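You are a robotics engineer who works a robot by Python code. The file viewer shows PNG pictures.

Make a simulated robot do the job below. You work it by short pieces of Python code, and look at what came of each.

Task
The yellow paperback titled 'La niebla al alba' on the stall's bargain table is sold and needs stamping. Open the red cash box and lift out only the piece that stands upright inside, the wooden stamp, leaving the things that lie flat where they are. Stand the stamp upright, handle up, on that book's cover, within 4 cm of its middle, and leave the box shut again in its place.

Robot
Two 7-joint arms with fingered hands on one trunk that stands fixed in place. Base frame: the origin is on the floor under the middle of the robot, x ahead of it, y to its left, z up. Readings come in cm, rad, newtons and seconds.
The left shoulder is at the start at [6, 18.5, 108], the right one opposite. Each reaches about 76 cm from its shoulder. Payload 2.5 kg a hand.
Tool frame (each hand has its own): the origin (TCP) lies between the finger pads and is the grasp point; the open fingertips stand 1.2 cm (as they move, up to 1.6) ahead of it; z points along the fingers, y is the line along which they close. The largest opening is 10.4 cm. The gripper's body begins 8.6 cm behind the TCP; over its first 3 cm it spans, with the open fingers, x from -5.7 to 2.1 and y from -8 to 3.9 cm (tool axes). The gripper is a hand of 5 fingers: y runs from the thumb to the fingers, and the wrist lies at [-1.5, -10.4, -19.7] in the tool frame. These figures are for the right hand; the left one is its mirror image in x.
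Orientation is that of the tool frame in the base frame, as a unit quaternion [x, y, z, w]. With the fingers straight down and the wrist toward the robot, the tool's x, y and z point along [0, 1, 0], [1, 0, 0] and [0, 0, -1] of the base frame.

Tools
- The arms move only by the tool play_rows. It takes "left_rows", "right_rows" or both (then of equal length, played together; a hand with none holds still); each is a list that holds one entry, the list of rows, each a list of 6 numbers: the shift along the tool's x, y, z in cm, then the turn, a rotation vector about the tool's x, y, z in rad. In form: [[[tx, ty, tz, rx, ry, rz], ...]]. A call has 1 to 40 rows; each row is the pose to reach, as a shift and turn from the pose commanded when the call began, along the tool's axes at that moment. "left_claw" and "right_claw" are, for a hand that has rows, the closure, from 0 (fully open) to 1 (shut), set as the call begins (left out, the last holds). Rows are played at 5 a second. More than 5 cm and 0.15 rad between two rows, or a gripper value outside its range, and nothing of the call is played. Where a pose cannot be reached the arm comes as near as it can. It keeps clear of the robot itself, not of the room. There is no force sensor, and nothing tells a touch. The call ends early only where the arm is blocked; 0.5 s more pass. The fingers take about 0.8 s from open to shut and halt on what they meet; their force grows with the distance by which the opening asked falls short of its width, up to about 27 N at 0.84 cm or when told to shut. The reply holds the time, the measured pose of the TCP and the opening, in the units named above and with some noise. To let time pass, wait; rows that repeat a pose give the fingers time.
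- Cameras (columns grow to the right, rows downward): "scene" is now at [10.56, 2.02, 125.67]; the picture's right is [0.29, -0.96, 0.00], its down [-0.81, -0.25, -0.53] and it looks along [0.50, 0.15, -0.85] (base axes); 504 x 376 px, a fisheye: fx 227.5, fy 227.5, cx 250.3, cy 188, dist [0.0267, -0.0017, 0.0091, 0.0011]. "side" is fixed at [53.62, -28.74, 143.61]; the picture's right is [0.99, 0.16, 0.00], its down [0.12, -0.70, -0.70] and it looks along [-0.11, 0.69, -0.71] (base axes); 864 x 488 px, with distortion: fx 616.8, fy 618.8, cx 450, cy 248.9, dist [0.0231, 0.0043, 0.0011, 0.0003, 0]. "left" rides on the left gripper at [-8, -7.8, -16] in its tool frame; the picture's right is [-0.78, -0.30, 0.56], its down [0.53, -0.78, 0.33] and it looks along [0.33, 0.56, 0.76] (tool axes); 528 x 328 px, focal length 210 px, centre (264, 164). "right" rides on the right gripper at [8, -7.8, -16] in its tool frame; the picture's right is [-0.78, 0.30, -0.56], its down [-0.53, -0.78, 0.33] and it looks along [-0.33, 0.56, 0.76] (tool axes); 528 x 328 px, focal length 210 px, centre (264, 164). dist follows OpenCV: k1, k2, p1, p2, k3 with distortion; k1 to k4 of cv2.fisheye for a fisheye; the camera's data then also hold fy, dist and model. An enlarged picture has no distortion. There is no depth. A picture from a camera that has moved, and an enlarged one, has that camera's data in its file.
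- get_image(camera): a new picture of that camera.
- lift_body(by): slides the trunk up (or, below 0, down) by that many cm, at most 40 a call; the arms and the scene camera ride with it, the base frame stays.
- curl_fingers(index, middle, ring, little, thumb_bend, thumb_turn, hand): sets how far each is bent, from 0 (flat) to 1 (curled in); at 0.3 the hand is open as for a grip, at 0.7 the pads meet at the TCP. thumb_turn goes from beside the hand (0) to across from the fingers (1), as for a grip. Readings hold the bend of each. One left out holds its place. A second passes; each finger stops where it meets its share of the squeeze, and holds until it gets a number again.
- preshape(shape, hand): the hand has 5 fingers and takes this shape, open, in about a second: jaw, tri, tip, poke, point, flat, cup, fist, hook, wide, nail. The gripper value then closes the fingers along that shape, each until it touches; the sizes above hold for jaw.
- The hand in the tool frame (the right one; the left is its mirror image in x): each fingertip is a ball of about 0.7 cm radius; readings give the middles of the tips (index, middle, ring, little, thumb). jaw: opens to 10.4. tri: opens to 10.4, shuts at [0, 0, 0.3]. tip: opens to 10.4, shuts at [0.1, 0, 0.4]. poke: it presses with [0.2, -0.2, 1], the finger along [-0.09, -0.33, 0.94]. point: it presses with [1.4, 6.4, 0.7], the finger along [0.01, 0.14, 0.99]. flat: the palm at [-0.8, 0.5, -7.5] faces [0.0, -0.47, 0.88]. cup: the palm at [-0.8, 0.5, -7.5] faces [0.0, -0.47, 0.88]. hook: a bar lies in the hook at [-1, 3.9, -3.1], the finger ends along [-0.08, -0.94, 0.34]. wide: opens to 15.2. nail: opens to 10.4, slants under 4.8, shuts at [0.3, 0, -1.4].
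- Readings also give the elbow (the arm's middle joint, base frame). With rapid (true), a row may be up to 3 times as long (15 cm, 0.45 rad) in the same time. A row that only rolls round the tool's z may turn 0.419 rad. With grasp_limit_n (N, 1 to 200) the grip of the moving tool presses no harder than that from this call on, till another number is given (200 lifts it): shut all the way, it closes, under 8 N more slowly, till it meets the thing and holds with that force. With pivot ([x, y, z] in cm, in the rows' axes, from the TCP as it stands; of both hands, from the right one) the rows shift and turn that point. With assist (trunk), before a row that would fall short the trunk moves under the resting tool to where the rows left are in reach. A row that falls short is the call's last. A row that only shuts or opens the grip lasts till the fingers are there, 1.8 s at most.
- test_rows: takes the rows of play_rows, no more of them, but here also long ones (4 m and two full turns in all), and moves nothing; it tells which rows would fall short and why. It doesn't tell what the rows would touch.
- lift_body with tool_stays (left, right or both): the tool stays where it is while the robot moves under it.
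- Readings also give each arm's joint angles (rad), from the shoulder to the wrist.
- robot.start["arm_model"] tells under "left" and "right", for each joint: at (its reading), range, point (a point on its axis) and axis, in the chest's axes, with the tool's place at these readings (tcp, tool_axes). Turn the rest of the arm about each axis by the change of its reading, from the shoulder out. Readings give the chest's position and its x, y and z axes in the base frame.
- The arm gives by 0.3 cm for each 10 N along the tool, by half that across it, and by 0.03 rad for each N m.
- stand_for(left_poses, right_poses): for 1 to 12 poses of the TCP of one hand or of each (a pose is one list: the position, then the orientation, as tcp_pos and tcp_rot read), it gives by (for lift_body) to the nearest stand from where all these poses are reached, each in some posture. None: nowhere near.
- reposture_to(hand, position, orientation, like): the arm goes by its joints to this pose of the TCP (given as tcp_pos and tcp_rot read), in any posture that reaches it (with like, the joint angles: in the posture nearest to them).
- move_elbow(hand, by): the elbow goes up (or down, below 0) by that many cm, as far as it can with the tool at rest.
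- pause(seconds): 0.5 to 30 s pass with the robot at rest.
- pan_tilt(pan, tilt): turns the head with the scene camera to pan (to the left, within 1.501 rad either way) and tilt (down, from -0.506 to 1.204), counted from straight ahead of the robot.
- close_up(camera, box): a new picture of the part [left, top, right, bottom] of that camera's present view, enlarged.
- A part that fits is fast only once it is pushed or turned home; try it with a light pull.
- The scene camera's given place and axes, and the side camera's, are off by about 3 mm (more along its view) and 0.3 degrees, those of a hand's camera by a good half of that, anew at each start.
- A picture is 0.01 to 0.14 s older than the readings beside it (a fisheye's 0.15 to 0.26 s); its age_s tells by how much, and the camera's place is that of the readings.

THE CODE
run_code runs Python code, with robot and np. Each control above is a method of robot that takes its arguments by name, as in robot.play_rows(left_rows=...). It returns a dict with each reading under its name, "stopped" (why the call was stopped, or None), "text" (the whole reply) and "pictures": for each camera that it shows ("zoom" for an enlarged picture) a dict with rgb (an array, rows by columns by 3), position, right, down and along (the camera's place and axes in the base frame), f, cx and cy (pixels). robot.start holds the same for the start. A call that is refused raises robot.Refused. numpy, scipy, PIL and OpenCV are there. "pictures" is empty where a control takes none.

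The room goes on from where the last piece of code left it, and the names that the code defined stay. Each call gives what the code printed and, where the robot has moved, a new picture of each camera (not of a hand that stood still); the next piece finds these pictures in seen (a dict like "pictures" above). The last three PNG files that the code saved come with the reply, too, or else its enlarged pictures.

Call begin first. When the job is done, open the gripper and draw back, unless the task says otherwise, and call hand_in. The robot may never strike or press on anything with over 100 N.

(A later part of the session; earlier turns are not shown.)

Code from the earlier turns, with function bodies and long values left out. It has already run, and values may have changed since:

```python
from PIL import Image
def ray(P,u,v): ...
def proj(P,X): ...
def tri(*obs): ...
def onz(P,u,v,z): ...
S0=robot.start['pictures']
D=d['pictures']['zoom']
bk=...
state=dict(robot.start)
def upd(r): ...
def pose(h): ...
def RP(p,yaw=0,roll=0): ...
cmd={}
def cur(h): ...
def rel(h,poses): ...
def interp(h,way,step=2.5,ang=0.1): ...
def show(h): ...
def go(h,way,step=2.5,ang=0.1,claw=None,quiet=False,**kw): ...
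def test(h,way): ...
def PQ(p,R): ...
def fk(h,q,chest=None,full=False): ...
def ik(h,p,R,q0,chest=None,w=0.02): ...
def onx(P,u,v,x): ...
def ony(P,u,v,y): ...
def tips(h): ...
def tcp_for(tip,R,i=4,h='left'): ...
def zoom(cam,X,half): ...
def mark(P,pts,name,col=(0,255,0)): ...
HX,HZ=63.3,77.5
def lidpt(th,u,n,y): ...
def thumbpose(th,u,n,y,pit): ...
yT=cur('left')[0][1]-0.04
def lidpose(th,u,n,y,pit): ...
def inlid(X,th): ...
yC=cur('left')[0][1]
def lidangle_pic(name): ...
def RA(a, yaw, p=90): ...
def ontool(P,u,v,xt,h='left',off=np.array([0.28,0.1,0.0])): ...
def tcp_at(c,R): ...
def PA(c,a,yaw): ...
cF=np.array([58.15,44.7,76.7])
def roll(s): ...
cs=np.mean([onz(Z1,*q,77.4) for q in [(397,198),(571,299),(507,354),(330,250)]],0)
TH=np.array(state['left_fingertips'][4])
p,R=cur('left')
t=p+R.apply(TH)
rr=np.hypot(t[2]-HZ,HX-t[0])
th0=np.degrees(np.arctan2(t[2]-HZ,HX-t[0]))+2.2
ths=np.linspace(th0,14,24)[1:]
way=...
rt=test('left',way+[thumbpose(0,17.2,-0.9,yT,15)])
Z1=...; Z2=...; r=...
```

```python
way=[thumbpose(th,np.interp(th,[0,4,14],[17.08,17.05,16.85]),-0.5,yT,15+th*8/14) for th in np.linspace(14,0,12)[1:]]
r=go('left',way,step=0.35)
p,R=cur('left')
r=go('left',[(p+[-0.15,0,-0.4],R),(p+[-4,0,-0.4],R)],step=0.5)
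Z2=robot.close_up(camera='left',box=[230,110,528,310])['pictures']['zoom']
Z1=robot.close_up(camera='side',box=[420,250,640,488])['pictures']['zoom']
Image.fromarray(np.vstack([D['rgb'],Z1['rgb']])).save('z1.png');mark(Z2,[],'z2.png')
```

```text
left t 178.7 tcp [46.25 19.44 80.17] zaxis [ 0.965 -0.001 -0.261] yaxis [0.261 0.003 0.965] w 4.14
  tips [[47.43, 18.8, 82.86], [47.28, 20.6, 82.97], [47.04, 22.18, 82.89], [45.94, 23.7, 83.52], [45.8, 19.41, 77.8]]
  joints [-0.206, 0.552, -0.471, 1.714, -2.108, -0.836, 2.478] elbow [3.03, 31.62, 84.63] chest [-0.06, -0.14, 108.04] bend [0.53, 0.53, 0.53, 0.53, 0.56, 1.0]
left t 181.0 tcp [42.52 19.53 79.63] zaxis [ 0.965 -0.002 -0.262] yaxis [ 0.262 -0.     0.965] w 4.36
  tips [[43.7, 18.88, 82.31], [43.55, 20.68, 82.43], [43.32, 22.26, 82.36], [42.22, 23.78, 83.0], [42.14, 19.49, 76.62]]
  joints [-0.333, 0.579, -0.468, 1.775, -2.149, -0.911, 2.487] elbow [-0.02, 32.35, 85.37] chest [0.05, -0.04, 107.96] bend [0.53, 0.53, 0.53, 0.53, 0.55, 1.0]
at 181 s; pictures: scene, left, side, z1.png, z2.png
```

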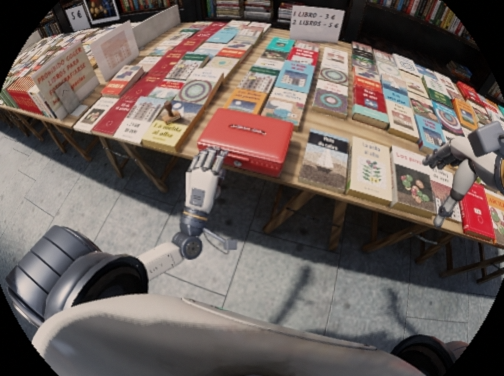

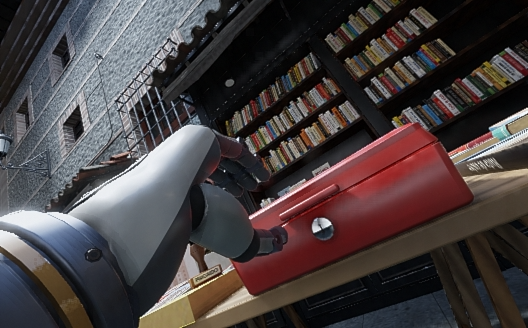

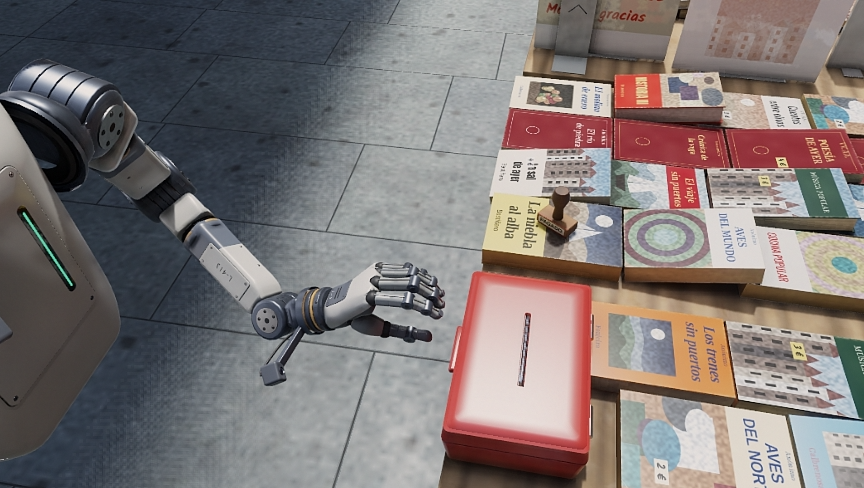

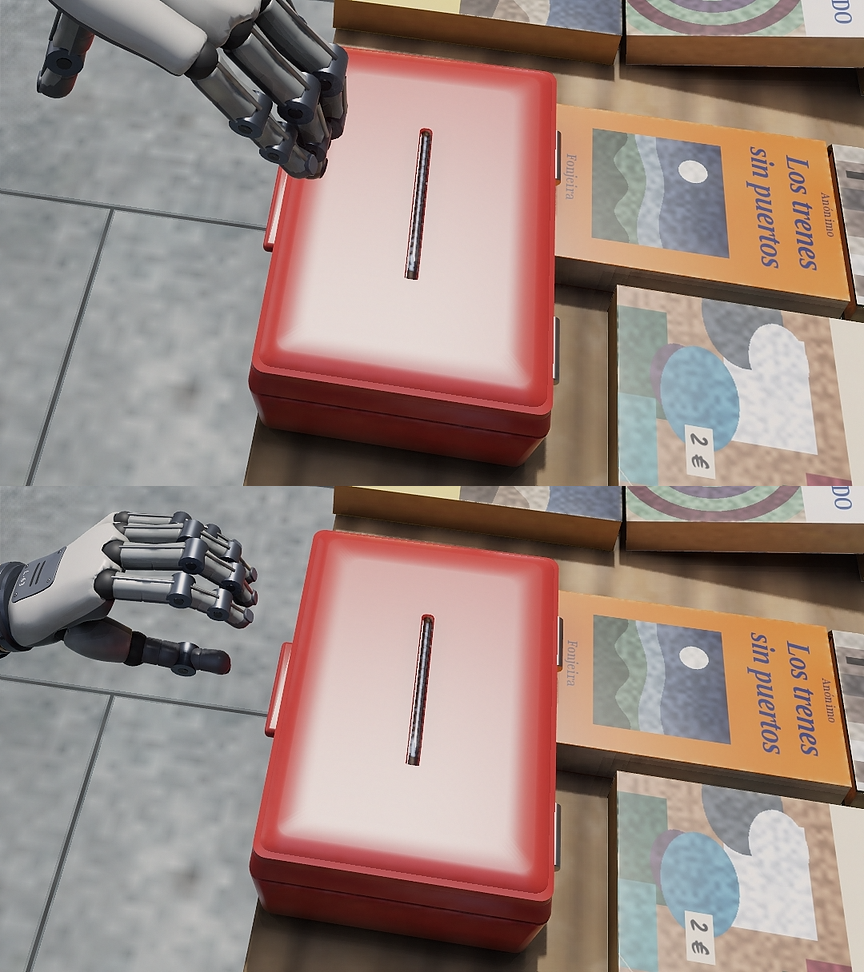

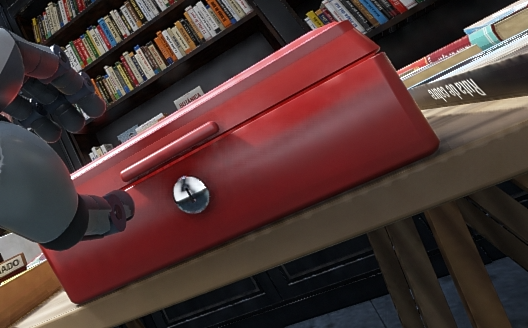

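```python
way=[([37,22,80],RP(20)),([35,28,84],RP(30))]
rt=test('left',way)
r=go('left',way if 'every row' in rt['text'] else way[:1],step=1.5,claw=0.0)
r=upd(robot.pause(seconds=3))
P=robot.get_image(camera='side')['pictures']['side']
a0=S0['side']['rgb'][40:,430:];a1=P['rgb'][40:,430:]
df=np.clip(np.abs(a0.astype(int)-a1.astype(int))*3,0,255).astype(np.uint8)
Image.fromarray(np.hstack([a0,a1,df])).save('z1.png')
Z1=zoom('side',cF+[0,0,2],50);mark(Z1,[],'z2.png')
Z3=robot.close_up(camera='scene',box=[130,70,310,190])['pictures']['zoom'];mark(Z3,[],'z3.png')
```

```text
every row is in reach
left fingertips at the last pose, as now bent (base frame): [[36.7, 27.4, 86.4], [36.7, 29.1, 86.4], [36.5, 30.7, 86.5], [35.5, 32.2, 87.4], [33.8, 28.0, 81.3]]
left t 183.3 tcp [34.84 28.13 84.07] zaxis [ 0.865 -0.003 -0.502] yaxis [ 0.502 -0.005  0.865] w 9.77
  tips [[37.94, 27.5, 88.78], [38.1, 29.16, 88.92], [37.88, 30.77, 89.26], [36.05, 32.29, 89.65], [32.06, 28.19, 78.88]]
  joints [-1.068, 0.972, 0.079, 2.251, -1.756, -0.84, 2.435] elbow [-6.45, 40.79, 99.13] chest [0.05, -0.04, 107.94] bend [0.31, 0.3, 0.3, 0.34, 0.33, 0.97]
at 188 s; pictures: scene, left, side, z1.png, z2.png, z3.png
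```

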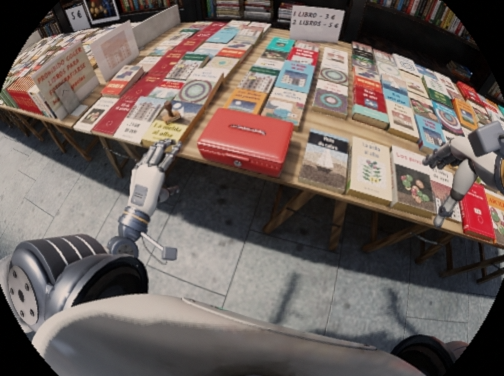

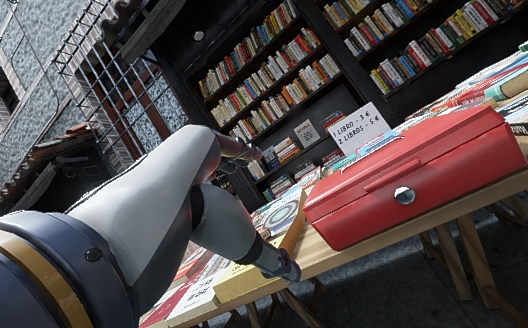

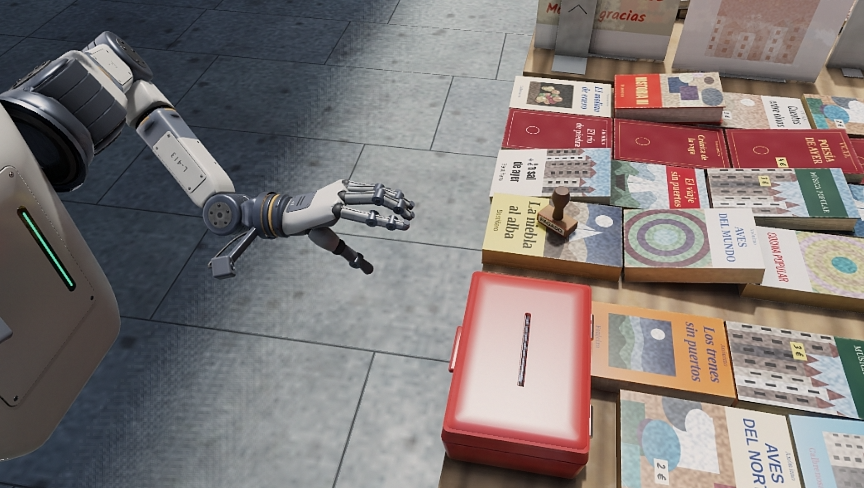

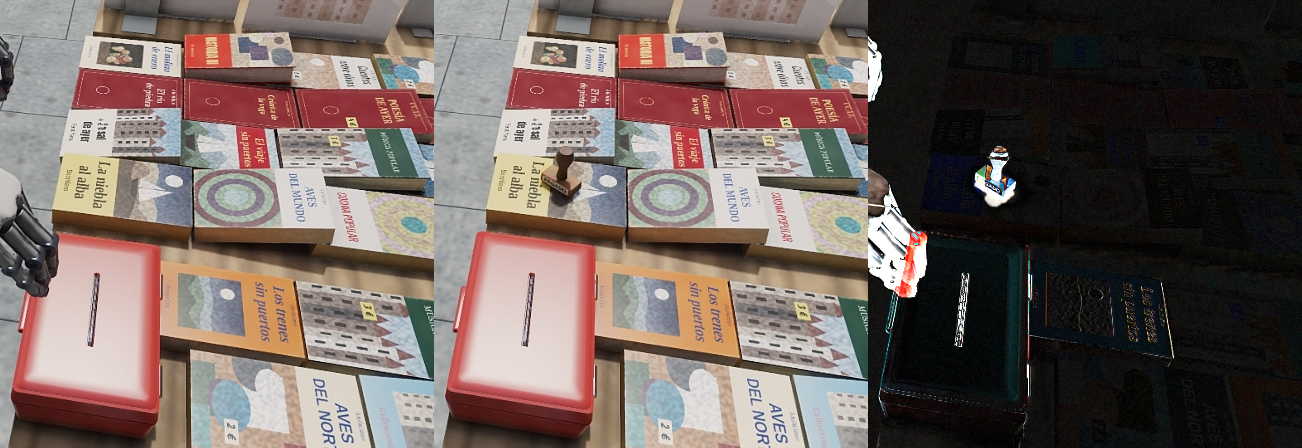

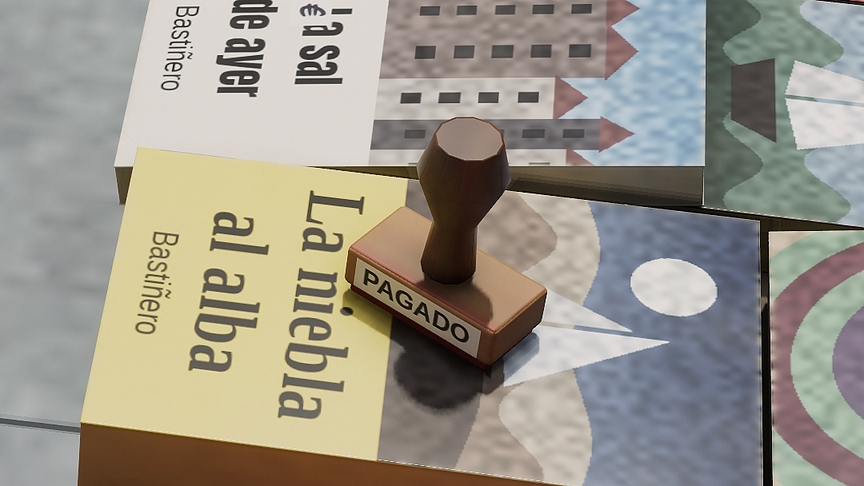

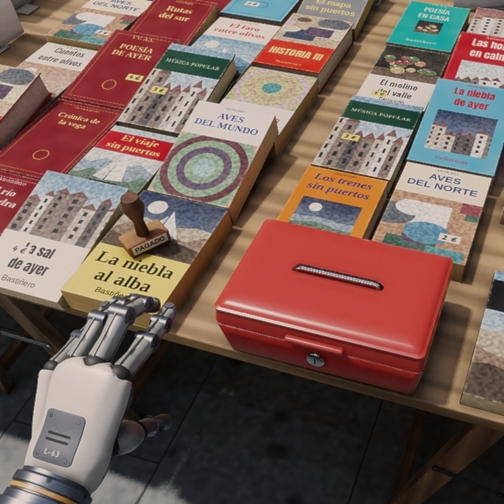

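Request:
hand_in()

```text
Handed in.
```

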